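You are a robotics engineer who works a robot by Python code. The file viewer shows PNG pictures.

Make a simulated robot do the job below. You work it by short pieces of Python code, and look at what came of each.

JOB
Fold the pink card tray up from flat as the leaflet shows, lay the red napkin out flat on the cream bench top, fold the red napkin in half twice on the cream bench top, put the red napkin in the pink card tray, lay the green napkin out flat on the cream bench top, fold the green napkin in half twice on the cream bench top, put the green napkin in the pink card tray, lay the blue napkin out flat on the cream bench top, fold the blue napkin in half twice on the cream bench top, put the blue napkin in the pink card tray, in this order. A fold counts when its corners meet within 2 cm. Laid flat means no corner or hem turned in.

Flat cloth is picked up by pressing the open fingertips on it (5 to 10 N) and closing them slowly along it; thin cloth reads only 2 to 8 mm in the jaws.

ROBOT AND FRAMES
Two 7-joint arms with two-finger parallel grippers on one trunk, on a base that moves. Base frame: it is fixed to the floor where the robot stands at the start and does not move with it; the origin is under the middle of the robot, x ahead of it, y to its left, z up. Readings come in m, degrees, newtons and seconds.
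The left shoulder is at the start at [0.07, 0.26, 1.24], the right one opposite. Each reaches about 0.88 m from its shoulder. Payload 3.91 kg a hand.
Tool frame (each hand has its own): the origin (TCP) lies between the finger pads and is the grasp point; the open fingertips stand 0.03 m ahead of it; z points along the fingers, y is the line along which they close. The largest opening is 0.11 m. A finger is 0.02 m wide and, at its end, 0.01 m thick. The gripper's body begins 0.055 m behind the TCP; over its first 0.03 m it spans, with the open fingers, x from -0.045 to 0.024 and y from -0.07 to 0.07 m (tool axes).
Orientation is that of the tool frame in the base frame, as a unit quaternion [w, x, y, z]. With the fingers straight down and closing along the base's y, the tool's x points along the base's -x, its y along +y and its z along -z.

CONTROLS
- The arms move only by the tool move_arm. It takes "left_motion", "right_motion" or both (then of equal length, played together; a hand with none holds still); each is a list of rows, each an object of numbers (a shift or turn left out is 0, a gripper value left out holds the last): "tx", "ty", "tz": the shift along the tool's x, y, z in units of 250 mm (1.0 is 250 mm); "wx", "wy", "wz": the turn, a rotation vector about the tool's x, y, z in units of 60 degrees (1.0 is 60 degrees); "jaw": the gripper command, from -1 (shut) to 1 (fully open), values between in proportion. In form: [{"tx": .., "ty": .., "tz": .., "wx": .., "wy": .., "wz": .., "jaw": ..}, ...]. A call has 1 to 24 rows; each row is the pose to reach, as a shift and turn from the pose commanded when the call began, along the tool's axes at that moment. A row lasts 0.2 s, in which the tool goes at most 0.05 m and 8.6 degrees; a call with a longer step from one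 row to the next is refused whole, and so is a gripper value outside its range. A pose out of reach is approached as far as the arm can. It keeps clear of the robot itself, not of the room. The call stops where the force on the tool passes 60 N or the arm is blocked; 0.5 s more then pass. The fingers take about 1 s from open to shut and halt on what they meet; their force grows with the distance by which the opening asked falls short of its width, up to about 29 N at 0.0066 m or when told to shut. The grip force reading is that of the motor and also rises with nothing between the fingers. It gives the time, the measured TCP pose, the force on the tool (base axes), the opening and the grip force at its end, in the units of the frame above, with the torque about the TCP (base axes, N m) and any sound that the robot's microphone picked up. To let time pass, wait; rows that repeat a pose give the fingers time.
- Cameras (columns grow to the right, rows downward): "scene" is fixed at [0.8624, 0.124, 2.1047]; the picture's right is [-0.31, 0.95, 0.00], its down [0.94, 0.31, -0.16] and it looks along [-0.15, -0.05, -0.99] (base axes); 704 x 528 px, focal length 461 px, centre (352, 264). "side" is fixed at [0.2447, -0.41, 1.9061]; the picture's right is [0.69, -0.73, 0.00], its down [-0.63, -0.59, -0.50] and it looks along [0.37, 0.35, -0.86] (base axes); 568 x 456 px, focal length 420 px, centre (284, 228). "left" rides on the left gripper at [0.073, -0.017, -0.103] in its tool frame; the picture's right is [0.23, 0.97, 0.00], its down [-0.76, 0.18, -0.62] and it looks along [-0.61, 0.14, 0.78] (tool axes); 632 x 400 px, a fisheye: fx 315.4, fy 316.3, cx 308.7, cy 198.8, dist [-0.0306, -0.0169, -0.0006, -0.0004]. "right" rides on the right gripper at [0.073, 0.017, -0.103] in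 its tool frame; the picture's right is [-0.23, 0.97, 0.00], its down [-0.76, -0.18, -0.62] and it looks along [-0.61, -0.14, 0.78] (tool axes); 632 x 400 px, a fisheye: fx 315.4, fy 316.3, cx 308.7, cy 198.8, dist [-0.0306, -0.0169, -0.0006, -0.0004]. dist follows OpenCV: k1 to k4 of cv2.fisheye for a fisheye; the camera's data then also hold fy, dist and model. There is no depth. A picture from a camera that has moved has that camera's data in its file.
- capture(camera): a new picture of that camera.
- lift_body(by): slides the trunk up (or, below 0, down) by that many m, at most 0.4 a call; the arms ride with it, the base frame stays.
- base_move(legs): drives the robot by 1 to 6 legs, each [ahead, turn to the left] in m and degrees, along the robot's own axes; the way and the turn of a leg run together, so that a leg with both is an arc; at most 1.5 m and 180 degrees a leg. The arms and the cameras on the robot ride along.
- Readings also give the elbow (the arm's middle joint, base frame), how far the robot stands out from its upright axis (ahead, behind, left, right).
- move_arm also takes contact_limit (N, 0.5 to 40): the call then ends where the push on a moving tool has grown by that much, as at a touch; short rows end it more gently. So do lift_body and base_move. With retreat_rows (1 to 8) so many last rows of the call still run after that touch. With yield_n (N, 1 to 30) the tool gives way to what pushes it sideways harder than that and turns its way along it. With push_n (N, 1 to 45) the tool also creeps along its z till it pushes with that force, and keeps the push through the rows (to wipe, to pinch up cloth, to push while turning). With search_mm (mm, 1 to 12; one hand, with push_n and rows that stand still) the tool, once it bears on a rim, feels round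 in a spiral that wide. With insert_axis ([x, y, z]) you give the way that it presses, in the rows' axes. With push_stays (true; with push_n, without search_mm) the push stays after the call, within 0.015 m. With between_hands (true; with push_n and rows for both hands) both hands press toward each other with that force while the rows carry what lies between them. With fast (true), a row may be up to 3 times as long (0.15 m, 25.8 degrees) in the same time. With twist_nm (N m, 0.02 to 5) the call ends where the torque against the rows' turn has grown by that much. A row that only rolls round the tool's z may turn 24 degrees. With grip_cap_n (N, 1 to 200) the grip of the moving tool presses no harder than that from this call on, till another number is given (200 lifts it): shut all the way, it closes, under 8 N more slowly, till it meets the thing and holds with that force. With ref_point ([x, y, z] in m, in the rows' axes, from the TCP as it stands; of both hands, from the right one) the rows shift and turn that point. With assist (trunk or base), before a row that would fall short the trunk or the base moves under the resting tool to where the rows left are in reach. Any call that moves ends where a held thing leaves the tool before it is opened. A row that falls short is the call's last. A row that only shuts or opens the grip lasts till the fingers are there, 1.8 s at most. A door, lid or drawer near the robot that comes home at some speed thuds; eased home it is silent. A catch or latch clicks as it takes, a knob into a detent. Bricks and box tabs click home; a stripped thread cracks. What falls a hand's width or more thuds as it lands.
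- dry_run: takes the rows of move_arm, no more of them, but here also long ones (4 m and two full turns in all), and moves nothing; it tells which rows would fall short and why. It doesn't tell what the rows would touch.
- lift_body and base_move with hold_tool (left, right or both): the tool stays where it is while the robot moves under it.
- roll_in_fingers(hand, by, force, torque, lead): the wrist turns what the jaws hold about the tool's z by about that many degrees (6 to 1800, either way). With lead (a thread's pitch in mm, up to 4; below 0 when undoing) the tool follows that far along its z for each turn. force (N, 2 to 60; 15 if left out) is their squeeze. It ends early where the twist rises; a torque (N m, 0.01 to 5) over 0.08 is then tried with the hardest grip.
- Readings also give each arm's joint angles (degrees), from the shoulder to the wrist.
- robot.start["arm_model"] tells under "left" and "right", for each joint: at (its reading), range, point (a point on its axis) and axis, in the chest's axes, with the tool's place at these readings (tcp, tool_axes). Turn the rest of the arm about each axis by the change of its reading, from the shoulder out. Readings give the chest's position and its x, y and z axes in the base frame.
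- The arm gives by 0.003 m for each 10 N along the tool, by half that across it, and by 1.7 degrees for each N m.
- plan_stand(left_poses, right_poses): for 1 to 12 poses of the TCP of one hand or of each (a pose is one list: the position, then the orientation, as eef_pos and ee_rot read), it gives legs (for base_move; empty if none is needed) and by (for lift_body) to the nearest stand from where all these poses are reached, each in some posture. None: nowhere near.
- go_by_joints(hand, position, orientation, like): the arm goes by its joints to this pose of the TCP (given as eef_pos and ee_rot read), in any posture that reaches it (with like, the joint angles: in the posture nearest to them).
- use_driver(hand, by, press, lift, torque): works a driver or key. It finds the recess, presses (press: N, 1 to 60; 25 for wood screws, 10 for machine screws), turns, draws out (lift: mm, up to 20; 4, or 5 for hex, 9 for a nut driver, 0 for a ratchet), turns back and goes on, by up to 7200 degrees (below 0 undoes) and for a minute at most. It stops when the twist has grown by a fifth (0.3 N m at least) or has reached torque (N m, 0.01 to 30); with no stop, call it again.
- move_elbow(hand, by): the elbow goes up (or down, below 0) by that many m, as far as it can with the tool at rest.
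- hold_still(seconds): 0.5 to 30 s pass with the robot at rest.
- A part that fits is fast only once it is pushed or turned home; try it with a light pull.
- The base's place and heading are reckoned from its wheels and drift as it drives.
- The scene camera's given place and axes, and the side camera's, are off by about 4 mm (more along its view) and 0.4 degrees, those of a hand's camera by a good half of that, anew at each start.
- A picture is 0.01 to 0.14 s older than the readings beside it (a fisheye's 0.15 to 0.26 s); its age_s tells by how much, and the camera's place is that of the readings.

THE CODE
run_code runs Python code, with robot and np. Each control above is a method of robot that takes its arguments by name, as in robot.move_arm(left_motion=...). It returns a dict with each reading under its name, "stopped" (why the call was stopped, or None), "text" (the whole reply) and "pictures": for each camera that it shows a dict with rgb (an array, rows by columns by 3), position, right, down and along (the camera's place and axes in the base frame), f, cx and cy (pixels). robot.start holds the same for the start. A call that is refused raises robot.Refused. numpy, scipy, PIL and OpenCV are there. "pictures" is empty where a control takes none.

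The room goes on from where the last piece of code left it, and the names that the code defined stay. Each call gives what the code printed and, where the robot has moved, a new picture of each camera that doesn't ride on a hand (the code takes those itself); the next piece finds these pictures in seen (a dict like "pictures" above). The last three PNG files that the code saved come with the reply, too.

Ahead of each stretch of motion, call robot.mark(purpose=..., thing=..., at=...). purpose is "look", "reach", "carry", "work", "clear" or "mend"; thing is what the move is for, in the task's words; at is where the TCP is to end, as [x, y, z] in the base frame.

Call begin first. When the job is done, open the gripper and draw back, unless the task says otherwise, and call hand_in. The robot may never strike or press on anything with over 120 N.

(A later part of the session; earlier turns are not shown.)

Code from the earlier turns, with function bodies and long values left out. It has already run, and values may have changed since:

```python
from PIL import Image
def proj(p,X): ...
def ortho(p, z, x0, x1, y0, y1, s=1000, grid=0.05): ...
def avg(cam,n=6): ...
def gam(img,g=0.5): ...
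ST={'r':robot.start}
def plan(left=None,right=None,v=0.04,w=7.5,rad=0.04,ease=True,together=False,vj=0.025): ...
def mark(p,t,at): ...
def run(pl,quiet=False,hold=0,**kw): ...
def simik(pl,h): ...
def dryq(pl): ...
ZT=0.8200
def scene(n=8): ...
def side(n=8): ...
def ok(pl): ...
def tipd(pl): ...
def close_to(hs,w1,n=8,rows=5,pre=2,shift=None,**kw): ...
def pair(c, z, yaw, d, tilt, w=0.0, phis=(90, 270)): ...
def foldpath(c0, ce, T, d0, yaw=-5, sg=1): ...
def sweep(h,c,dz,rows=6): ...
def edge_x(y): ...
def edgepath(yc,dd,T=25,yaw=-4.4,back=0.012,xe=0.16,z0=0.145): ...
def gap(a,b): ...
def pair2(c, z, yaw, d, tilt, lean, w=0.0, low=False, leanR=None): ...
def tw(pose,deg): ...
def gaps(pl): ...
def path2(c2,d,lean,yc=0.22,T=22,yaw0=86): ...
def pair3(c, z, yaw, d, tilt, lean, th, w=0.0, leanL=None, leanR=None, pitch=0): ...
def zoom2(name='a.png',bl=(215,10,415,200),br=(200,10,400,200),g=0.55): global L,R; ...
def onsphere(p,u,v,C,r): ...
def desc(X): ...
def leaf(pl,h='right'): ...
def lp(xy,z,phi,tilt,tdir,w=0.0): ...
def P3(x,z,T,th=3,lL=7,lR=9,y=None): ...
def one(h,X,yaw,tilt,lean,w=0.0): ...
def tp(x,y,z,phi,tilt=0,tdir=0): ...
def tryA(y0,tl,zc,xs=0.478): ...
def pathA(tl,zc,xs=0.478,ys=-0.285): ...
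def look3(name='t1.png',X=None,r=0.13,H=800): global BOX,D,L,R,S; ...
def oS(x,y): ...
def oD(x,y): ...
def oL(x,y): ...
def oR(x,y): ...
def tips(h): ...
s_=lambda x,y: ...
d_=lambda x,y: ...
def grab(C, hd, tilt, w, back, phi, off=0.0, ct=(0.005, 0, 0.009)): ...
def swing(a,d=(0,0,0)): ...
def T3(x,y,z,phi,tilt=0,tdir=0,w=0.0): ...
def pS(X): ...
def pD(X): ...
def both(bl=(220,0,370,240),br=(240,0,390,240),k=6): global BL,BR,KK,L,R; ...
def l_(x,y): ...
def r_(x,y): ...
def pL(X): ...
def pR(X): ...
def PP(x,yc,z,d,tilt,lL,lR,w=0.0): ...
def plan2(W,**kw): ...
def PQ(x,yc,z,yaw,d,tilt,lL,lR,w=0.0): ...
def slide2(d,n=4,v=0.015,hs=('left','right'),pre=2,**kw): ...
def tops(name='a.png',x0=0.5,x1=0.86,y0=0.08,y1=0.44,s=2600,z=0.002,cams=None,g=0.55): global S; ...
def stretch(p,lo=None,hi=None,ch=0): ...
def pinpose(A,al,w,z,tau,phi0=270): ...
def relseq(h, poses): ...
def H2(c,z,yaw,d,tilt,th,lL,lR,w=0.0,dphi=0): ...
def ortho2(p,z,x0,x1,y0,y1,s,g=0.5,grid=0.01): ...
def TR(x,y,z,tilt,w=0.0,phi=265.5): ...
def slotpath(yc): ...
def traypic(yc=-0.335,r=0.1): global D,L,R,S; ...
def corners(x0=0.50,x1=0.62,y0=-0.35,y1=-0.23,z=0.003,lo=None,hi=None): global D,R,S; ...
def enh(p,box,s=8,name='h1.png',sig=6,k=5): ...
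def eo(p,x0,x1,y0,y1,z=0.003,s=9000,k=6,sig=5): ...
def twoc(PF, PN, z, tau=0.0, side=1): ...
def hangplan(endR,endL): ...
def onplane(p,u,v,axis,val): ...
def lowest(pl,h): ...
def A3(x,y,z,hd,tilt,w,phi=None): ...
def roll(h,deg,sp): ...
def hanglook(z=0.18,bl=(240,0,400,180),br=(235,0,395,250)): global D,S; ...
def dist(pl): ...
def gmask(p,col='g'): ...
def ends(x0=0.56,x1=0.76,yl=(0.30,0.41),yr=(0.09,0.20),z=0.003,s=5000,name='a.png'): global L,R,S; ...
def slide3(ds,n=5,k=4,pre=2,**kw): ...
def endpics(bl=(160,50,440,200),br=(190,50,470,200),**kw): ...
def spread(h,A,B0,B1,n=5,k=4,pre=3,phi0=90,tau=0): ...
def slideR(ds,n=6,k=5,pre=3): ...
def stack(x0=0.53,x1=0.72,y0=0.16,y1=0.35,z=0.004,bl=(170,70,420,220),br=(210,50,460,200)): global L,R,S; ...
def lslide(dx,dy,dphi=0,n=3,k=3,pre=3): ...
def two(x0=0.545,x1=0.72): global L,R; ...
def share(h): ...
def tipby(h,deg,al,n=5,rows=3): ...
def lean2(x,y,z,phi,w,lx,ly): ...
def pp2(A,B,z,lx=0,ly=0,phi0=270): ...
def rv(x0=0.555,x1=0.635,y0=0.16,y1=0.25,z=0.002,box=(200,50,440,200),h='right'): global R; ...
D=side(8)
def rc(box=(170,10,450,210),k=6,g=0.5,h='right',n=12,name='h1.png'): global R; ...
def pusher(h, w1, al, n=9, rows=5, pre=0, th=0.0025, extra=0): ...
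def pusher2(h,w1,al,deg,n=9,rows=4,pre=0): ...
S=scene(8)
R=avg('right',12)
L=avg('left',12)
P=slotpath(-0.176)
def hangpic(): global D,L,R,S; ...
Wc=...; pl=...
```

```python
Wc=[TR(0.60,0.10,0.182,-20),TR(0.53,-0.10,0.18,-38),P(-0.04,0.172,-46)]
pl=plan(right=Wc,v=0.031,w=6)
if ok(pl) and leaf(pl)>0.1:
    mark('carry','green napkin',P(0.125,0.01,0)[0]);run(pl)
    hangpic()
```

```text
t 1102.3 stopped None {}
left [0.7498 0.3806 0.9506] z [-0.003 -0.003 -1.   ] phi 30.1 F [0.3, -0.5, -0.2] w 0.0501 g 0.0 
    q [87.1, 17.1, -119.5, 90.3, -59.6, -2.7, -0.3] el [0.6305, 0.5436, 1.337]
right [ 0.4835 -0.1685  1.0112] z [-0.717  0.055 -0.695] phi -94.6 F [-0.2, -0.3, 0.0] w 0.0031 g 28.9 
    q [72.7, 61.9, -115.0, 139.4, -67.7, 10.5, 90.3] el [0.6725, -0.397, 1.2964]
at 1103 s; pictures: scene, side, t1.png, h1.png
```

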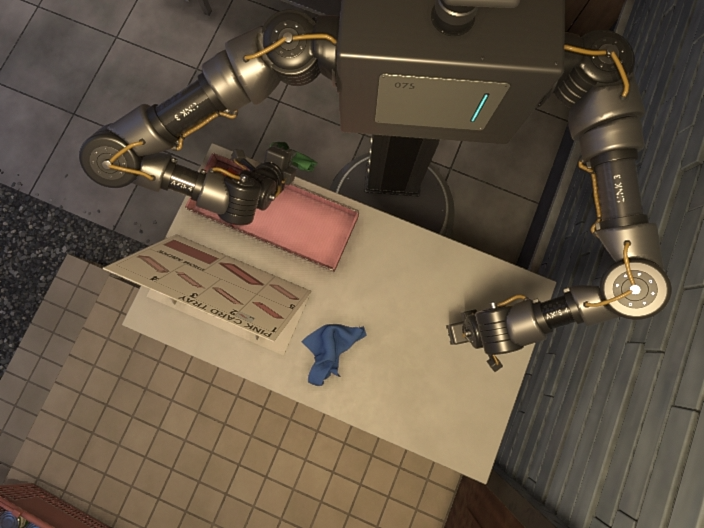

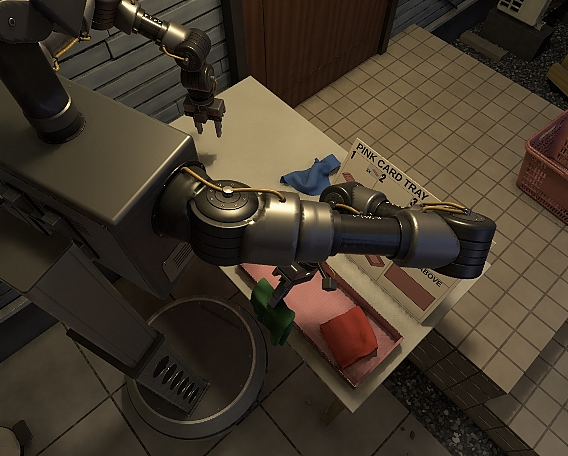

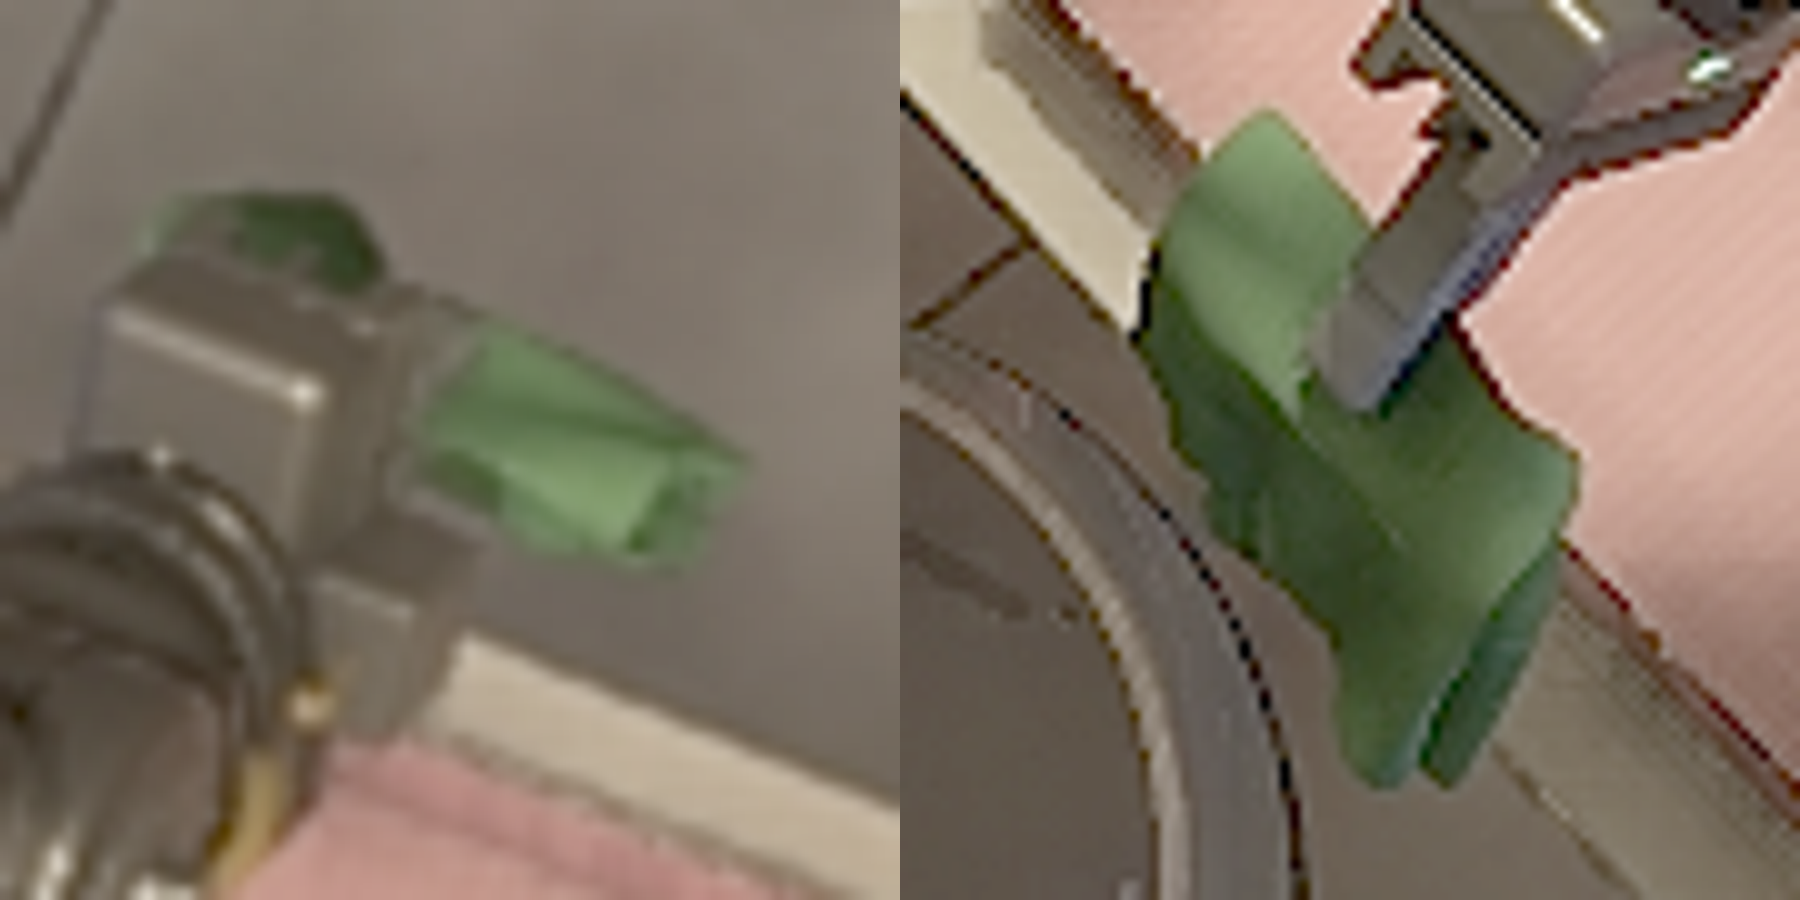

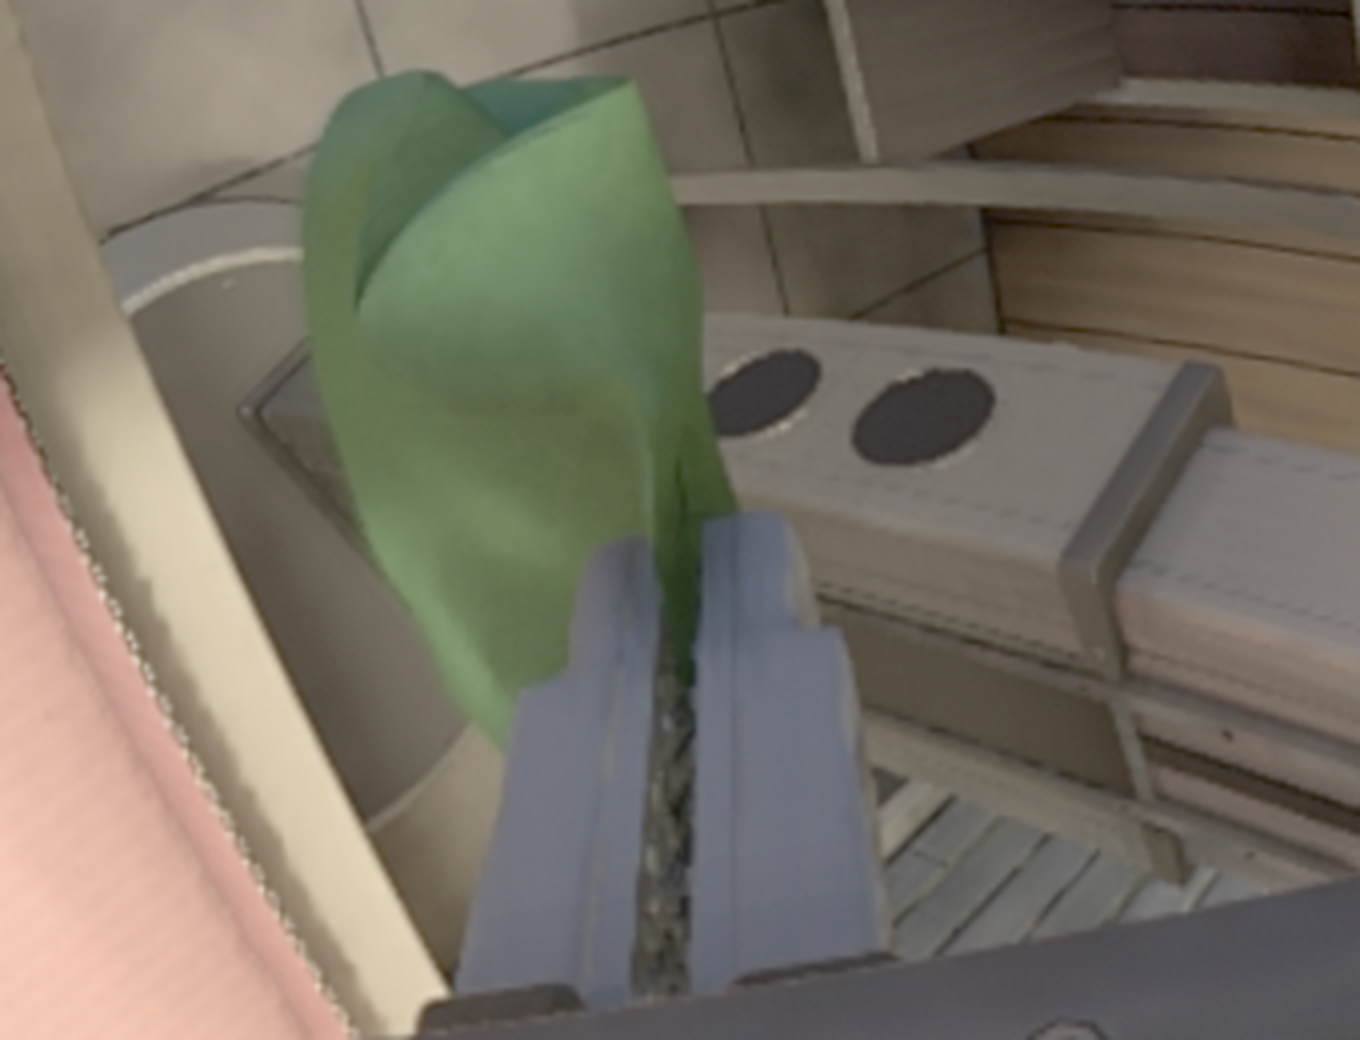

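```python
W=[P(-0.034,0.125,-42),P(-0.005,0.098,-35),P(0.045,0.074,-22),P(0.092,0.055,-9)]
pl=plan(right=W,v=0.02,w=5,rad=0.015)
if ok(pl) and leaf(pl)>0.1:
    run(pl);traypic(-0.18)
```

```text
t 1105.5 stopped None {}
left [0.7497 0.3805 0.9506] z [-0.003 -0.003 -1.   ] phi 30.1 F [-0.3, 0.0, 0.6] w 0.0501 g 0.0 
    q [86.8, 17.0, -119.6, 90.0, -59.4, -2.8, -0.4] el [0.6308, 0.545, 1.3366]
right [ 0.5998 -0.1778  0.9035] z [-0.154  0.007 -0.988] phi -94.5 F [0.4, -0.6, -0.3] w 0.003 g 28.9 
    q [64.5, 60.1, -114.0, 128.8, -60.4, -29.1, 79.6] el [0.6674, -0.3928, 1.2698]
at 1105 s; pictures: scene, side, a.png, h1.png
```

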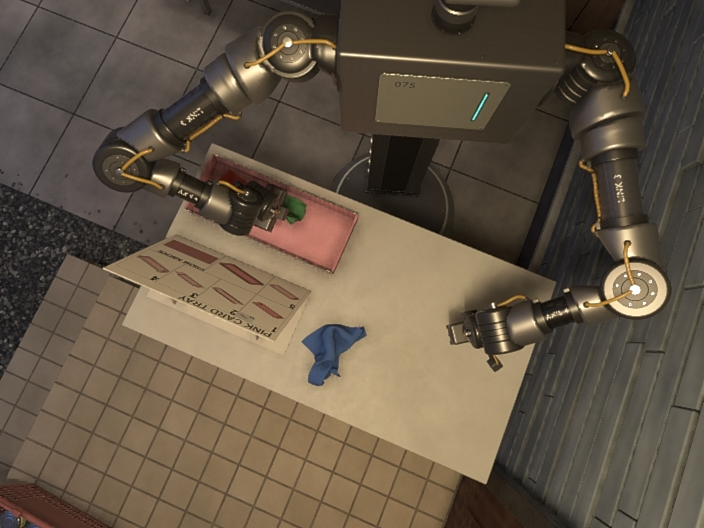

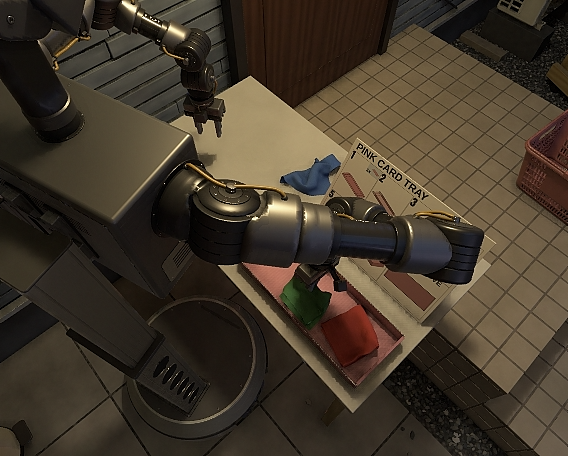

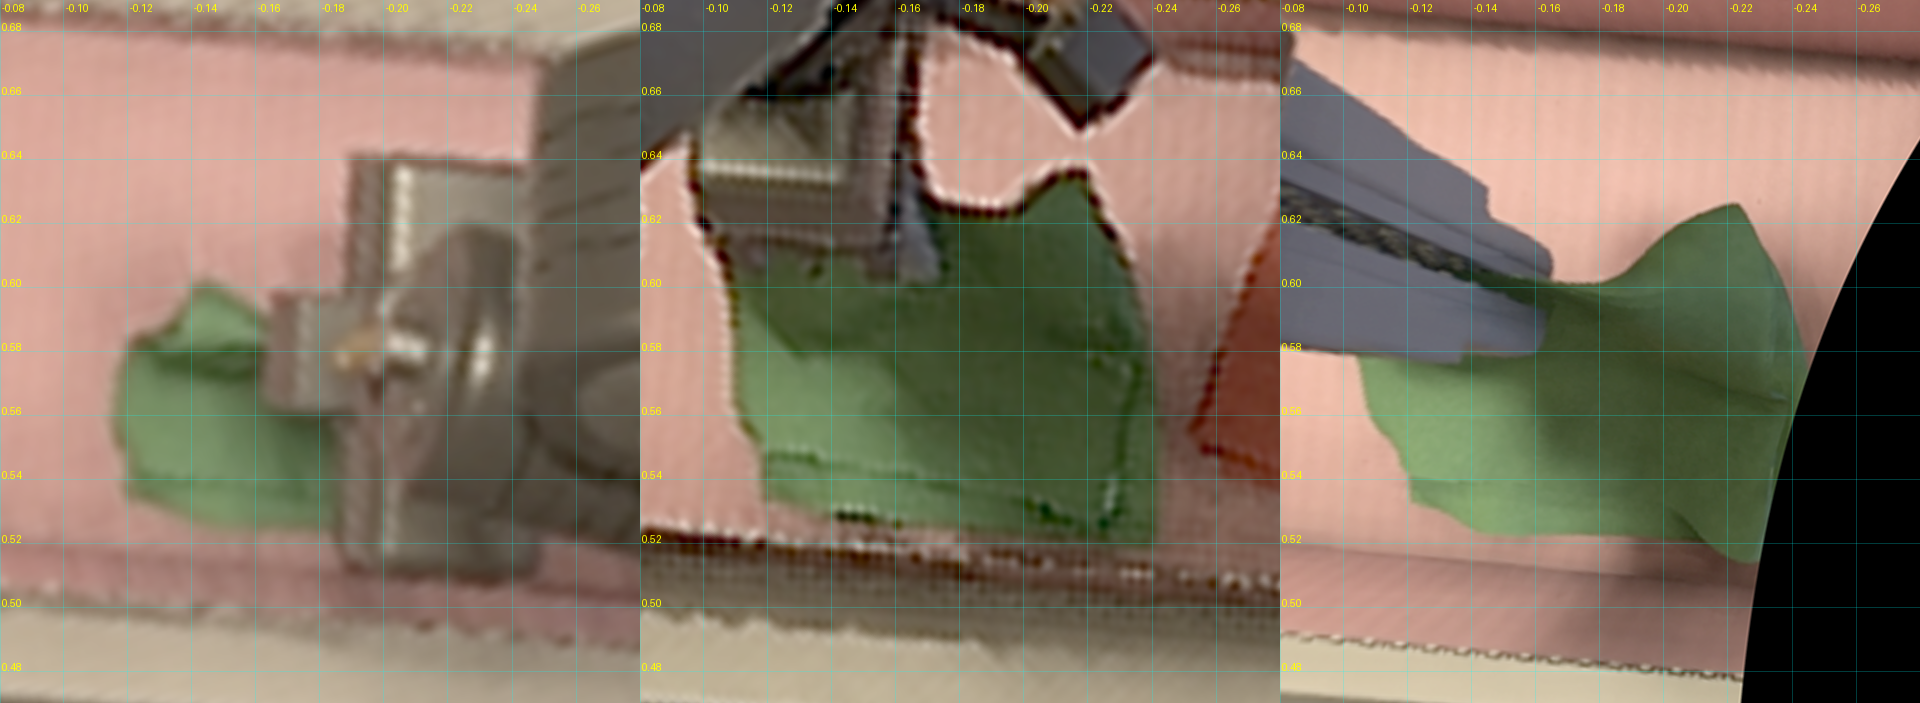

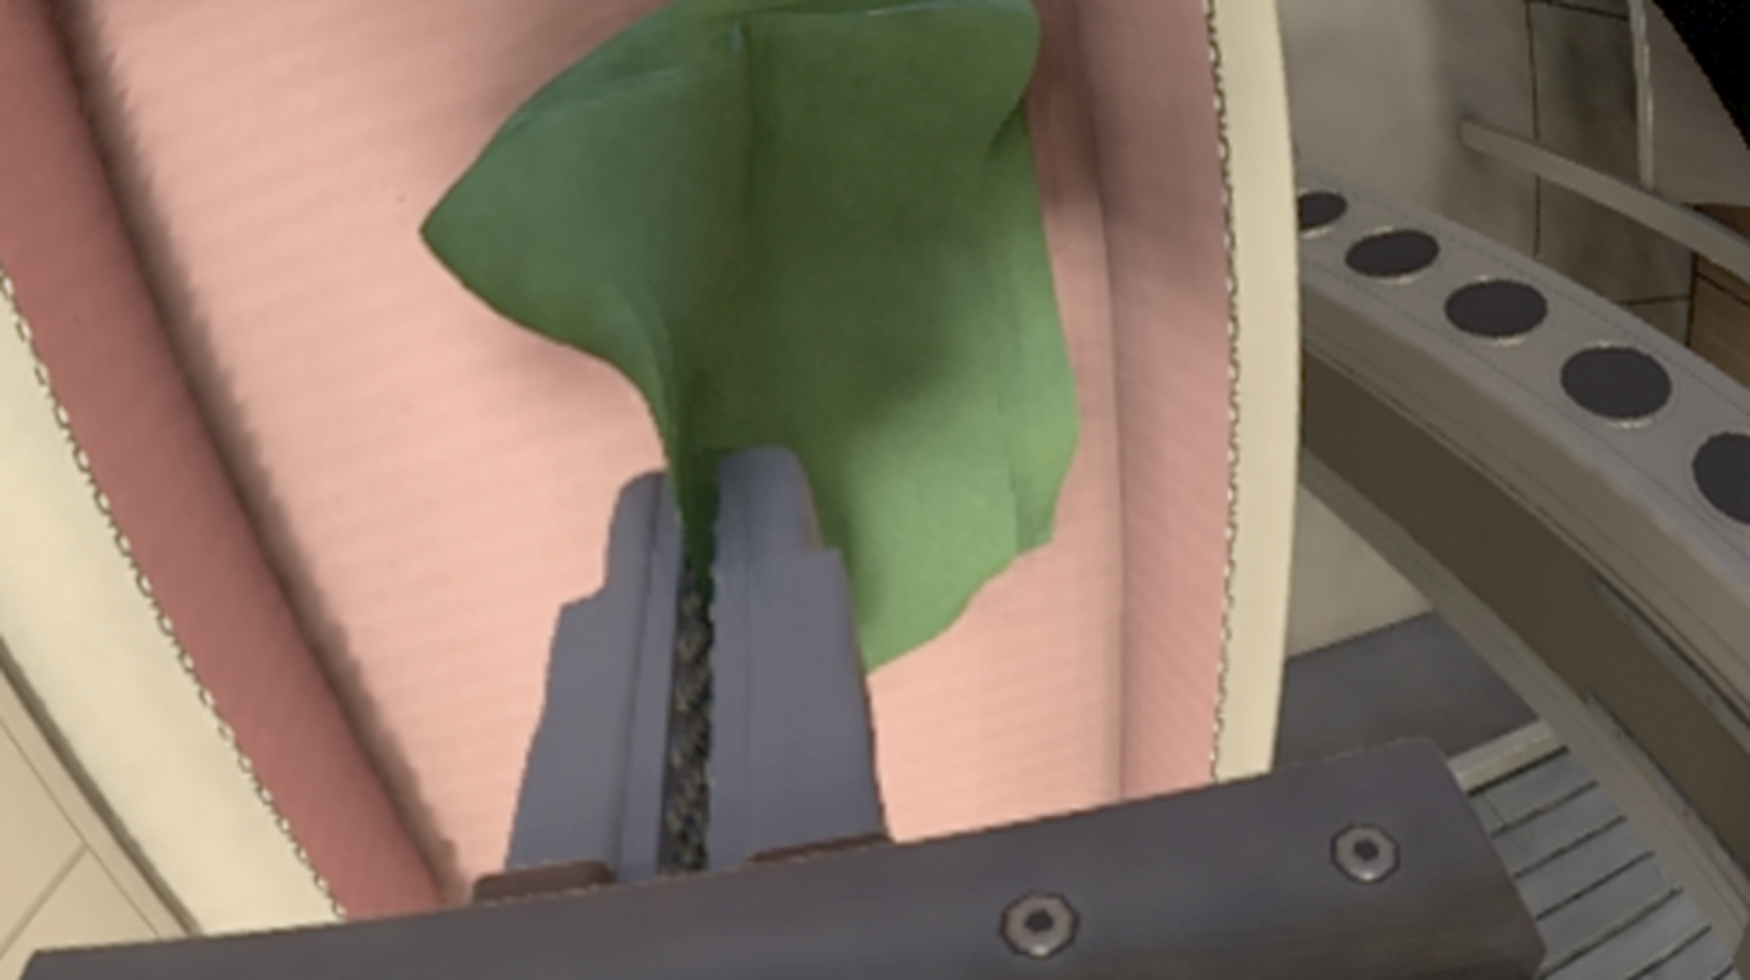

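```python
W=[P(0.112,0.034,-3),P(0.122,0.010,4)]
pl=plan(right=W,v=0.014,w=5,rad=0.015)
run(pl,quiet=True)
t=tips('right');print(t)
W=[TR(t[0]+0.005,t[1],0.012,4,0.02),TR(t[0]+0.02,t[1]-0.001,0.018,3,0.022),TR(t[0]+0.018,t[1]-0.001,0.06,0,0.03),TR(0.615,-0.16,0.085,-3,0.04)]
mark('clear','green napkin',W[-1][0]);pl=plan(right=W,v=0.02,rad=0.01,vj=0.012)
if ok(pl): run(pl)
traypic(-0.18)
```

```text
[ 0.6242 -0.179   0.8285]
t 1109.7 stopped None {}
left [0.7498 0.3805 0.9506] z [-0.003 -0.003 -1.   ] phi 30.1 F [-0.1, -1.3, -0.3] w 0.0501 g 0.0 
    q [86.9, 17.0, -119.5, 90.1, -59.5, -2.8, -0.4] el [0.6315, 0.5429, 1.3365]
right [ 0.6153 -0.16    0.9332] z [-0.048 -0.001 -0.999] phi -94.5 F [0.1, 0.0, -0.1] w 0.0399 g 0.0 
    q [70.1, 57.3, -115.0, 135.3, -65.9, -33.8, 90.5] el [0.6882, -0.3742, 1.2821]
at 1110 s; pictures: scene, side, a.png, h1.png
```

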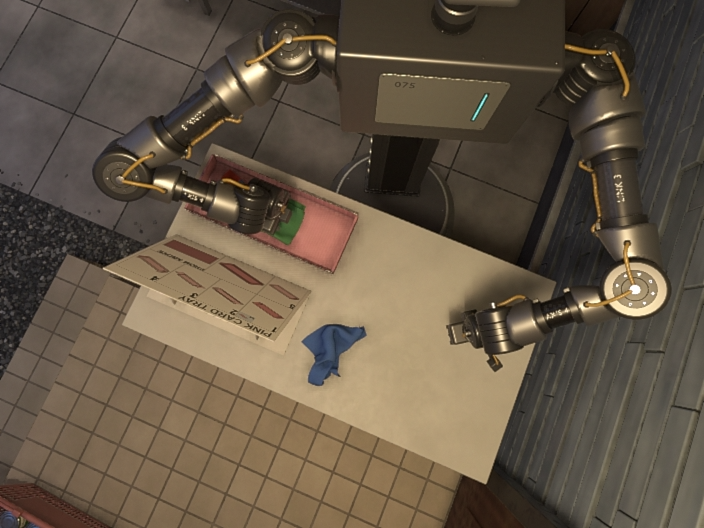

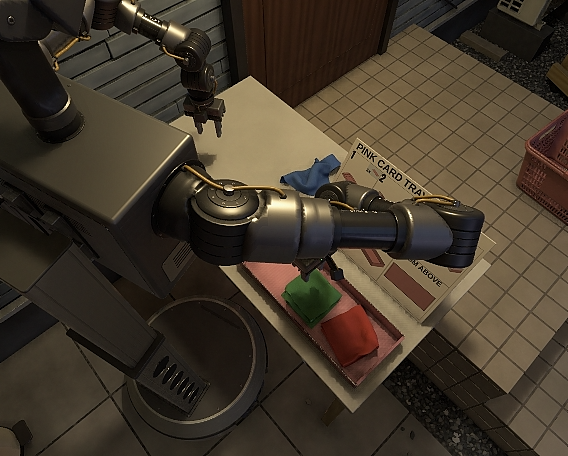

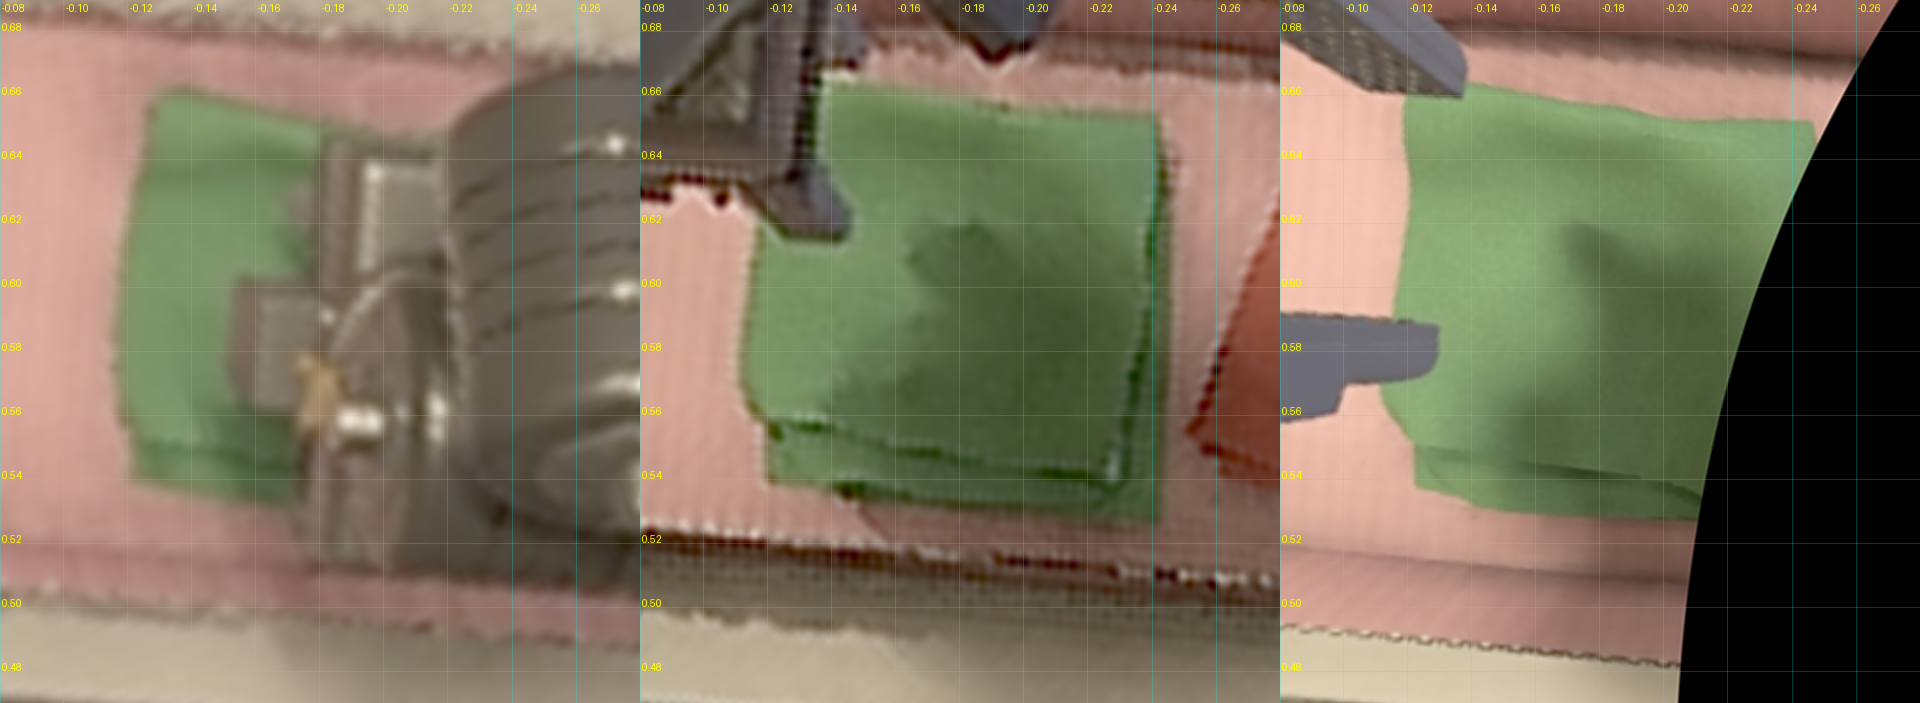

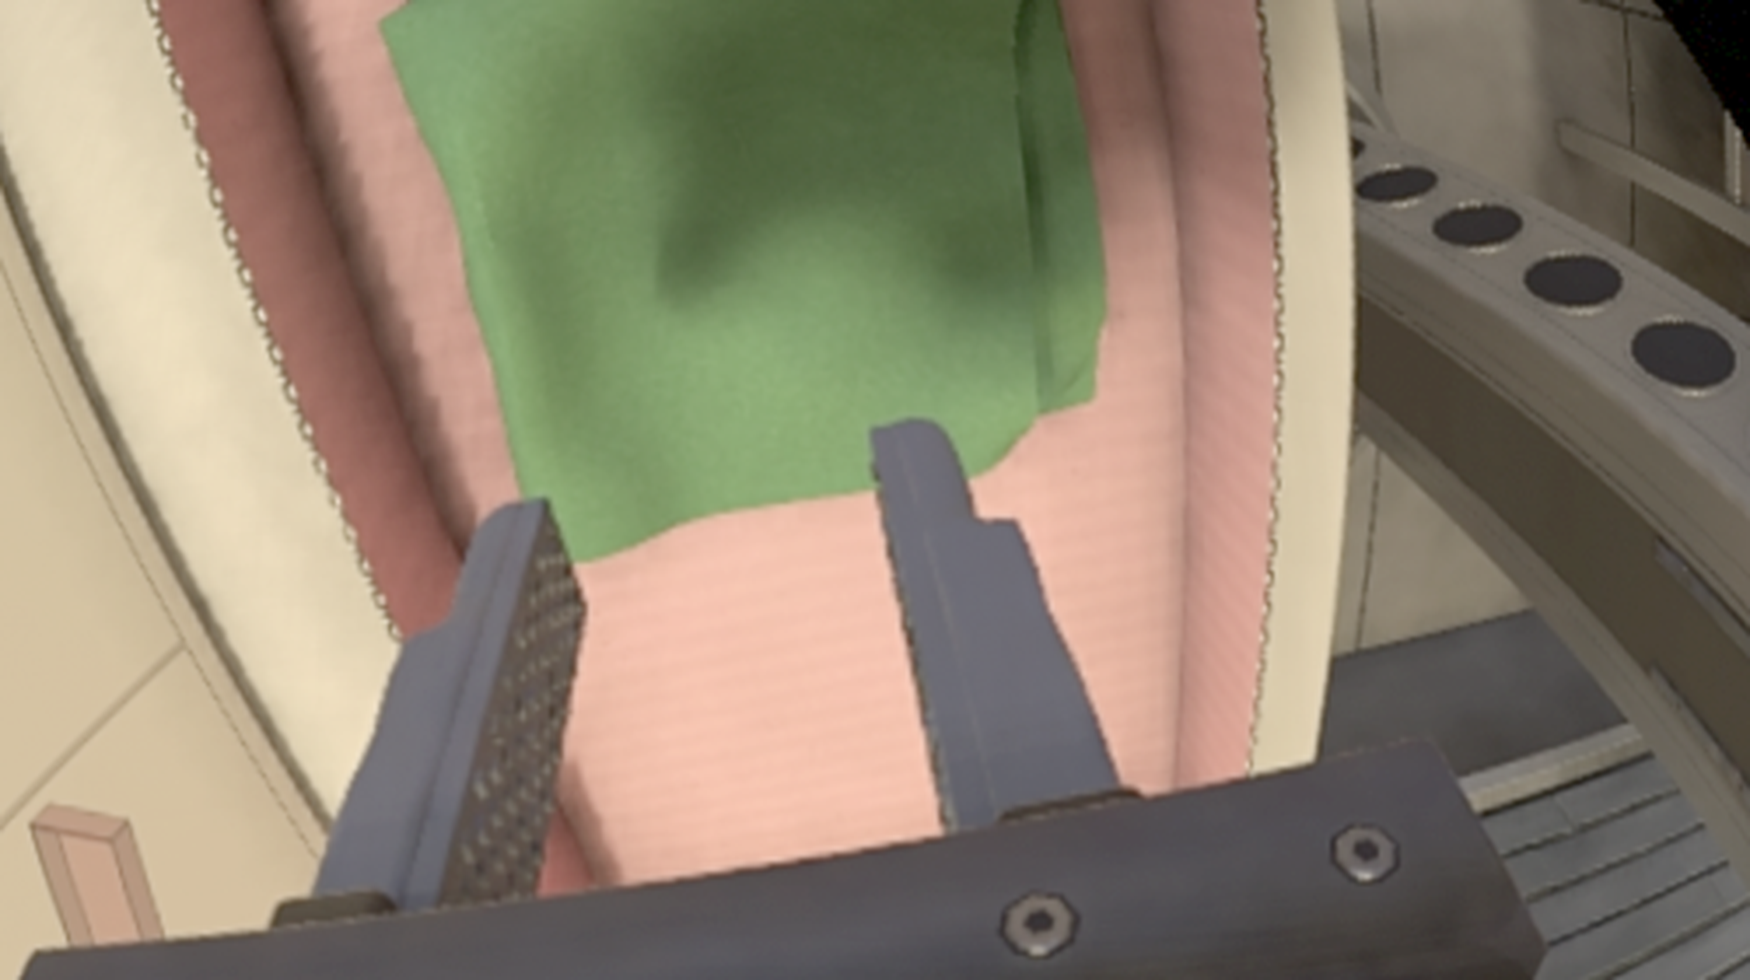

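```python
R=avg('right',30);S=scene(16);D=side(24)
print(R['position'])
ortho(stretch(R,120,215),ZT+0.004,0.515,0.585,-0.17,-0.095,12000,0.01).save('h1.png')
i1=ortho(stretch(D,40,170),ZT+0.004,0.51,0.67,-0.26,-0.10,6000,0.01);i2=ortho(stretch(S,110,200),ZT+0.004,0.51,0.67,-0.26,-0.10,6000,0.01)
im=Image.new('RGB',(i1.width*2,i1.height));im.paste(i1,(0,0));im.paste(i2,(i1.width,0));im.save('t1.png')
Image.fromarray(gam(D['rgb'],0.45)).crop((278,265,348,335)).resize((1120,1120),Image.BICUBIC).save('a.png')
```

```text
[ 0.5972 -0.2325  1.0386]
at 1110 s; pictures: h1.png, t1.png, a.png
```

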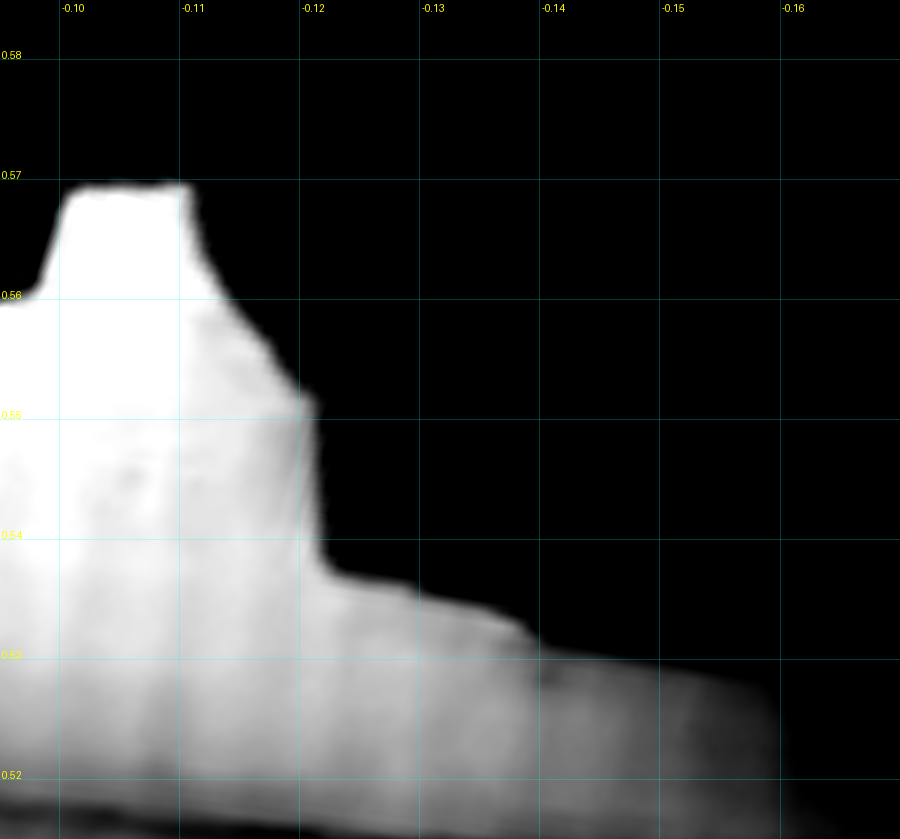

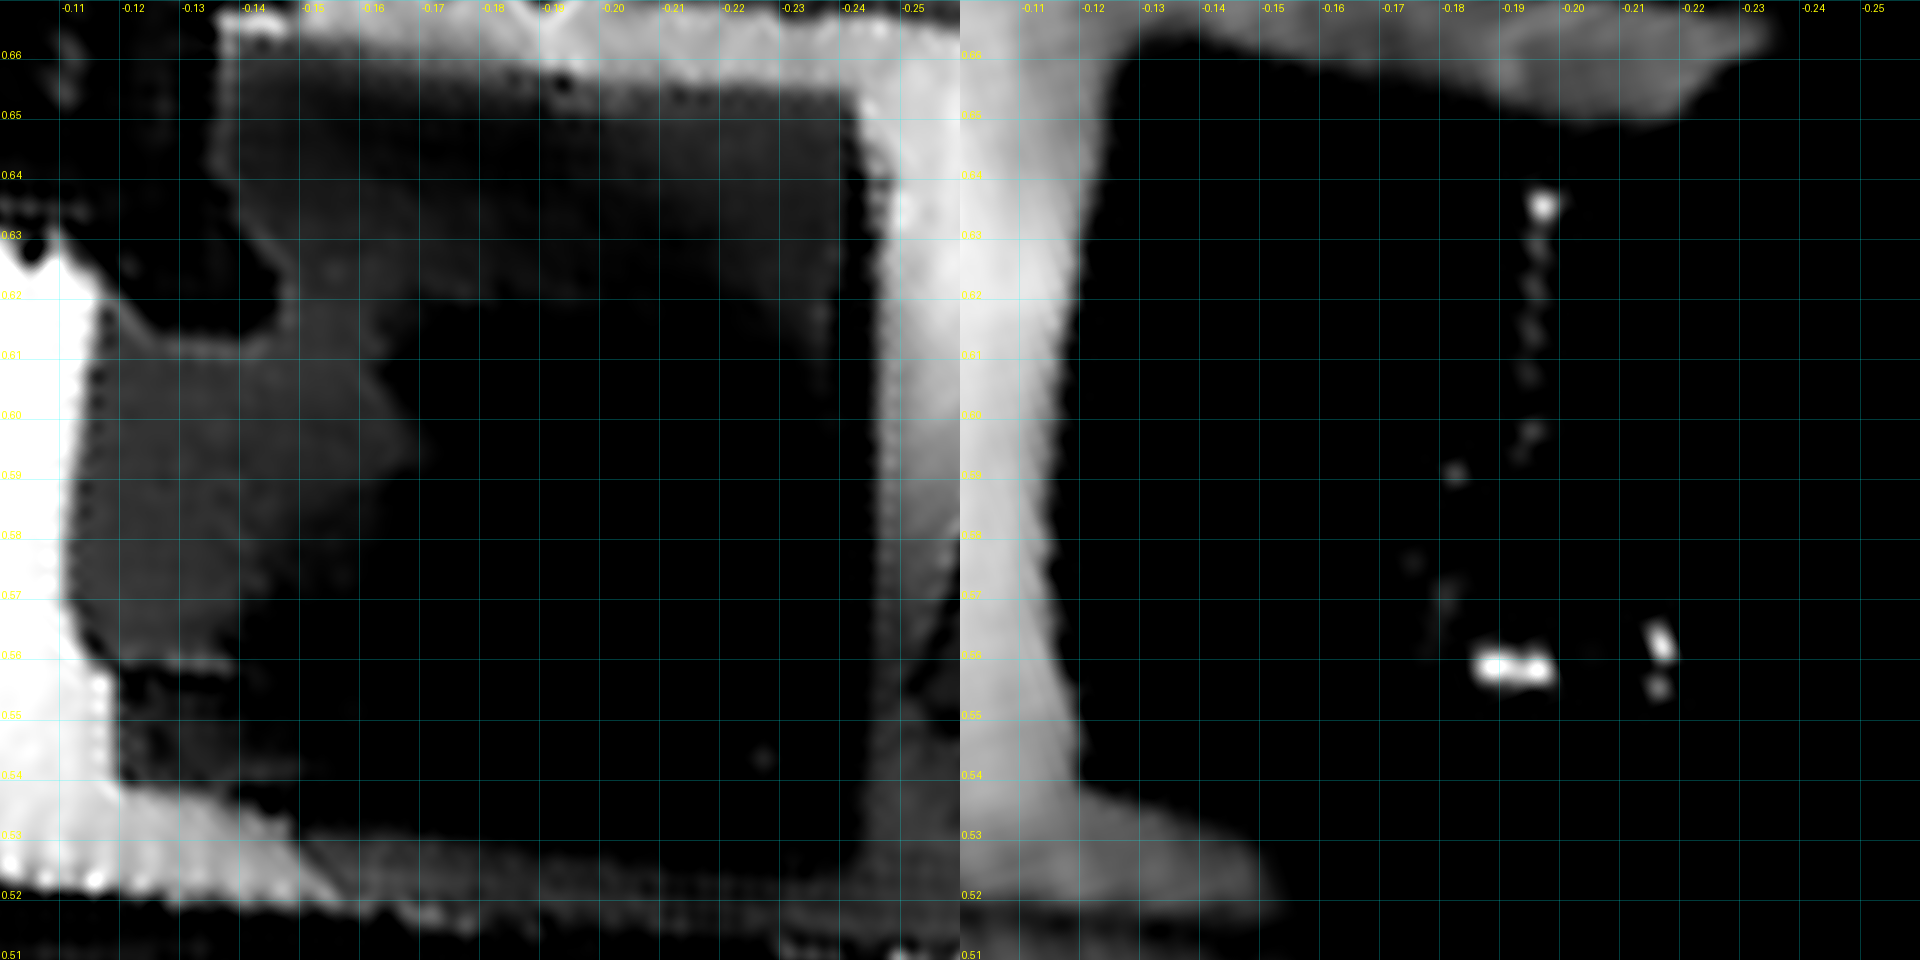

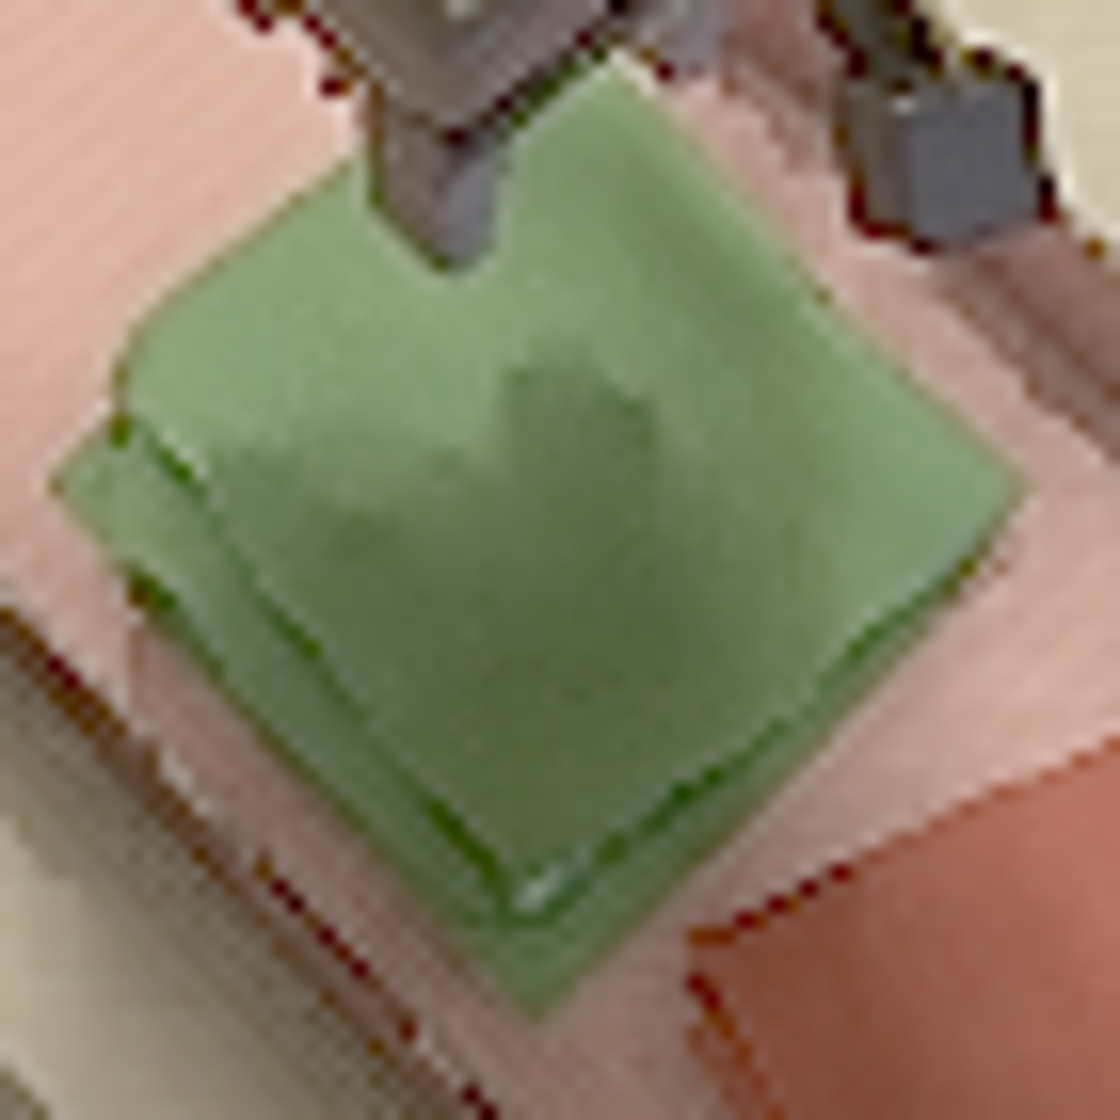

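```python
u,v=proj(R,[0.545,-0.13,ZT+0.004]);print(u,v)
g=R['rgb'][int(v)-15:int(v)+5,int(u)-25:int(u)+5,1];print(g.min(),g.max(),np.median(g))
q=stretch(R,45,135,1)
ortho(q,ZT+0.004,0.515,0.585,-0.175,-0.10,12000,0.01).save('h1.png')
b=Image.fromarray(gam(R['rgb'],0.7)).crop((int(u-45),int(v-60),int(u+35),int(v+40)));b.resize((1040,1300),Image.LANCZOS).save('a.png')
i1=ortho(stretch(D,15,95,1),ZT+0.004,0.51,0.67,-0.26,-0.10,6500,0.01);i1.save('t1.png')
```

```text
402.43674773014436 107.56123092137206
73 117 94.0
at 1110 s; pictures: h1.png, a.png, t1.png
```

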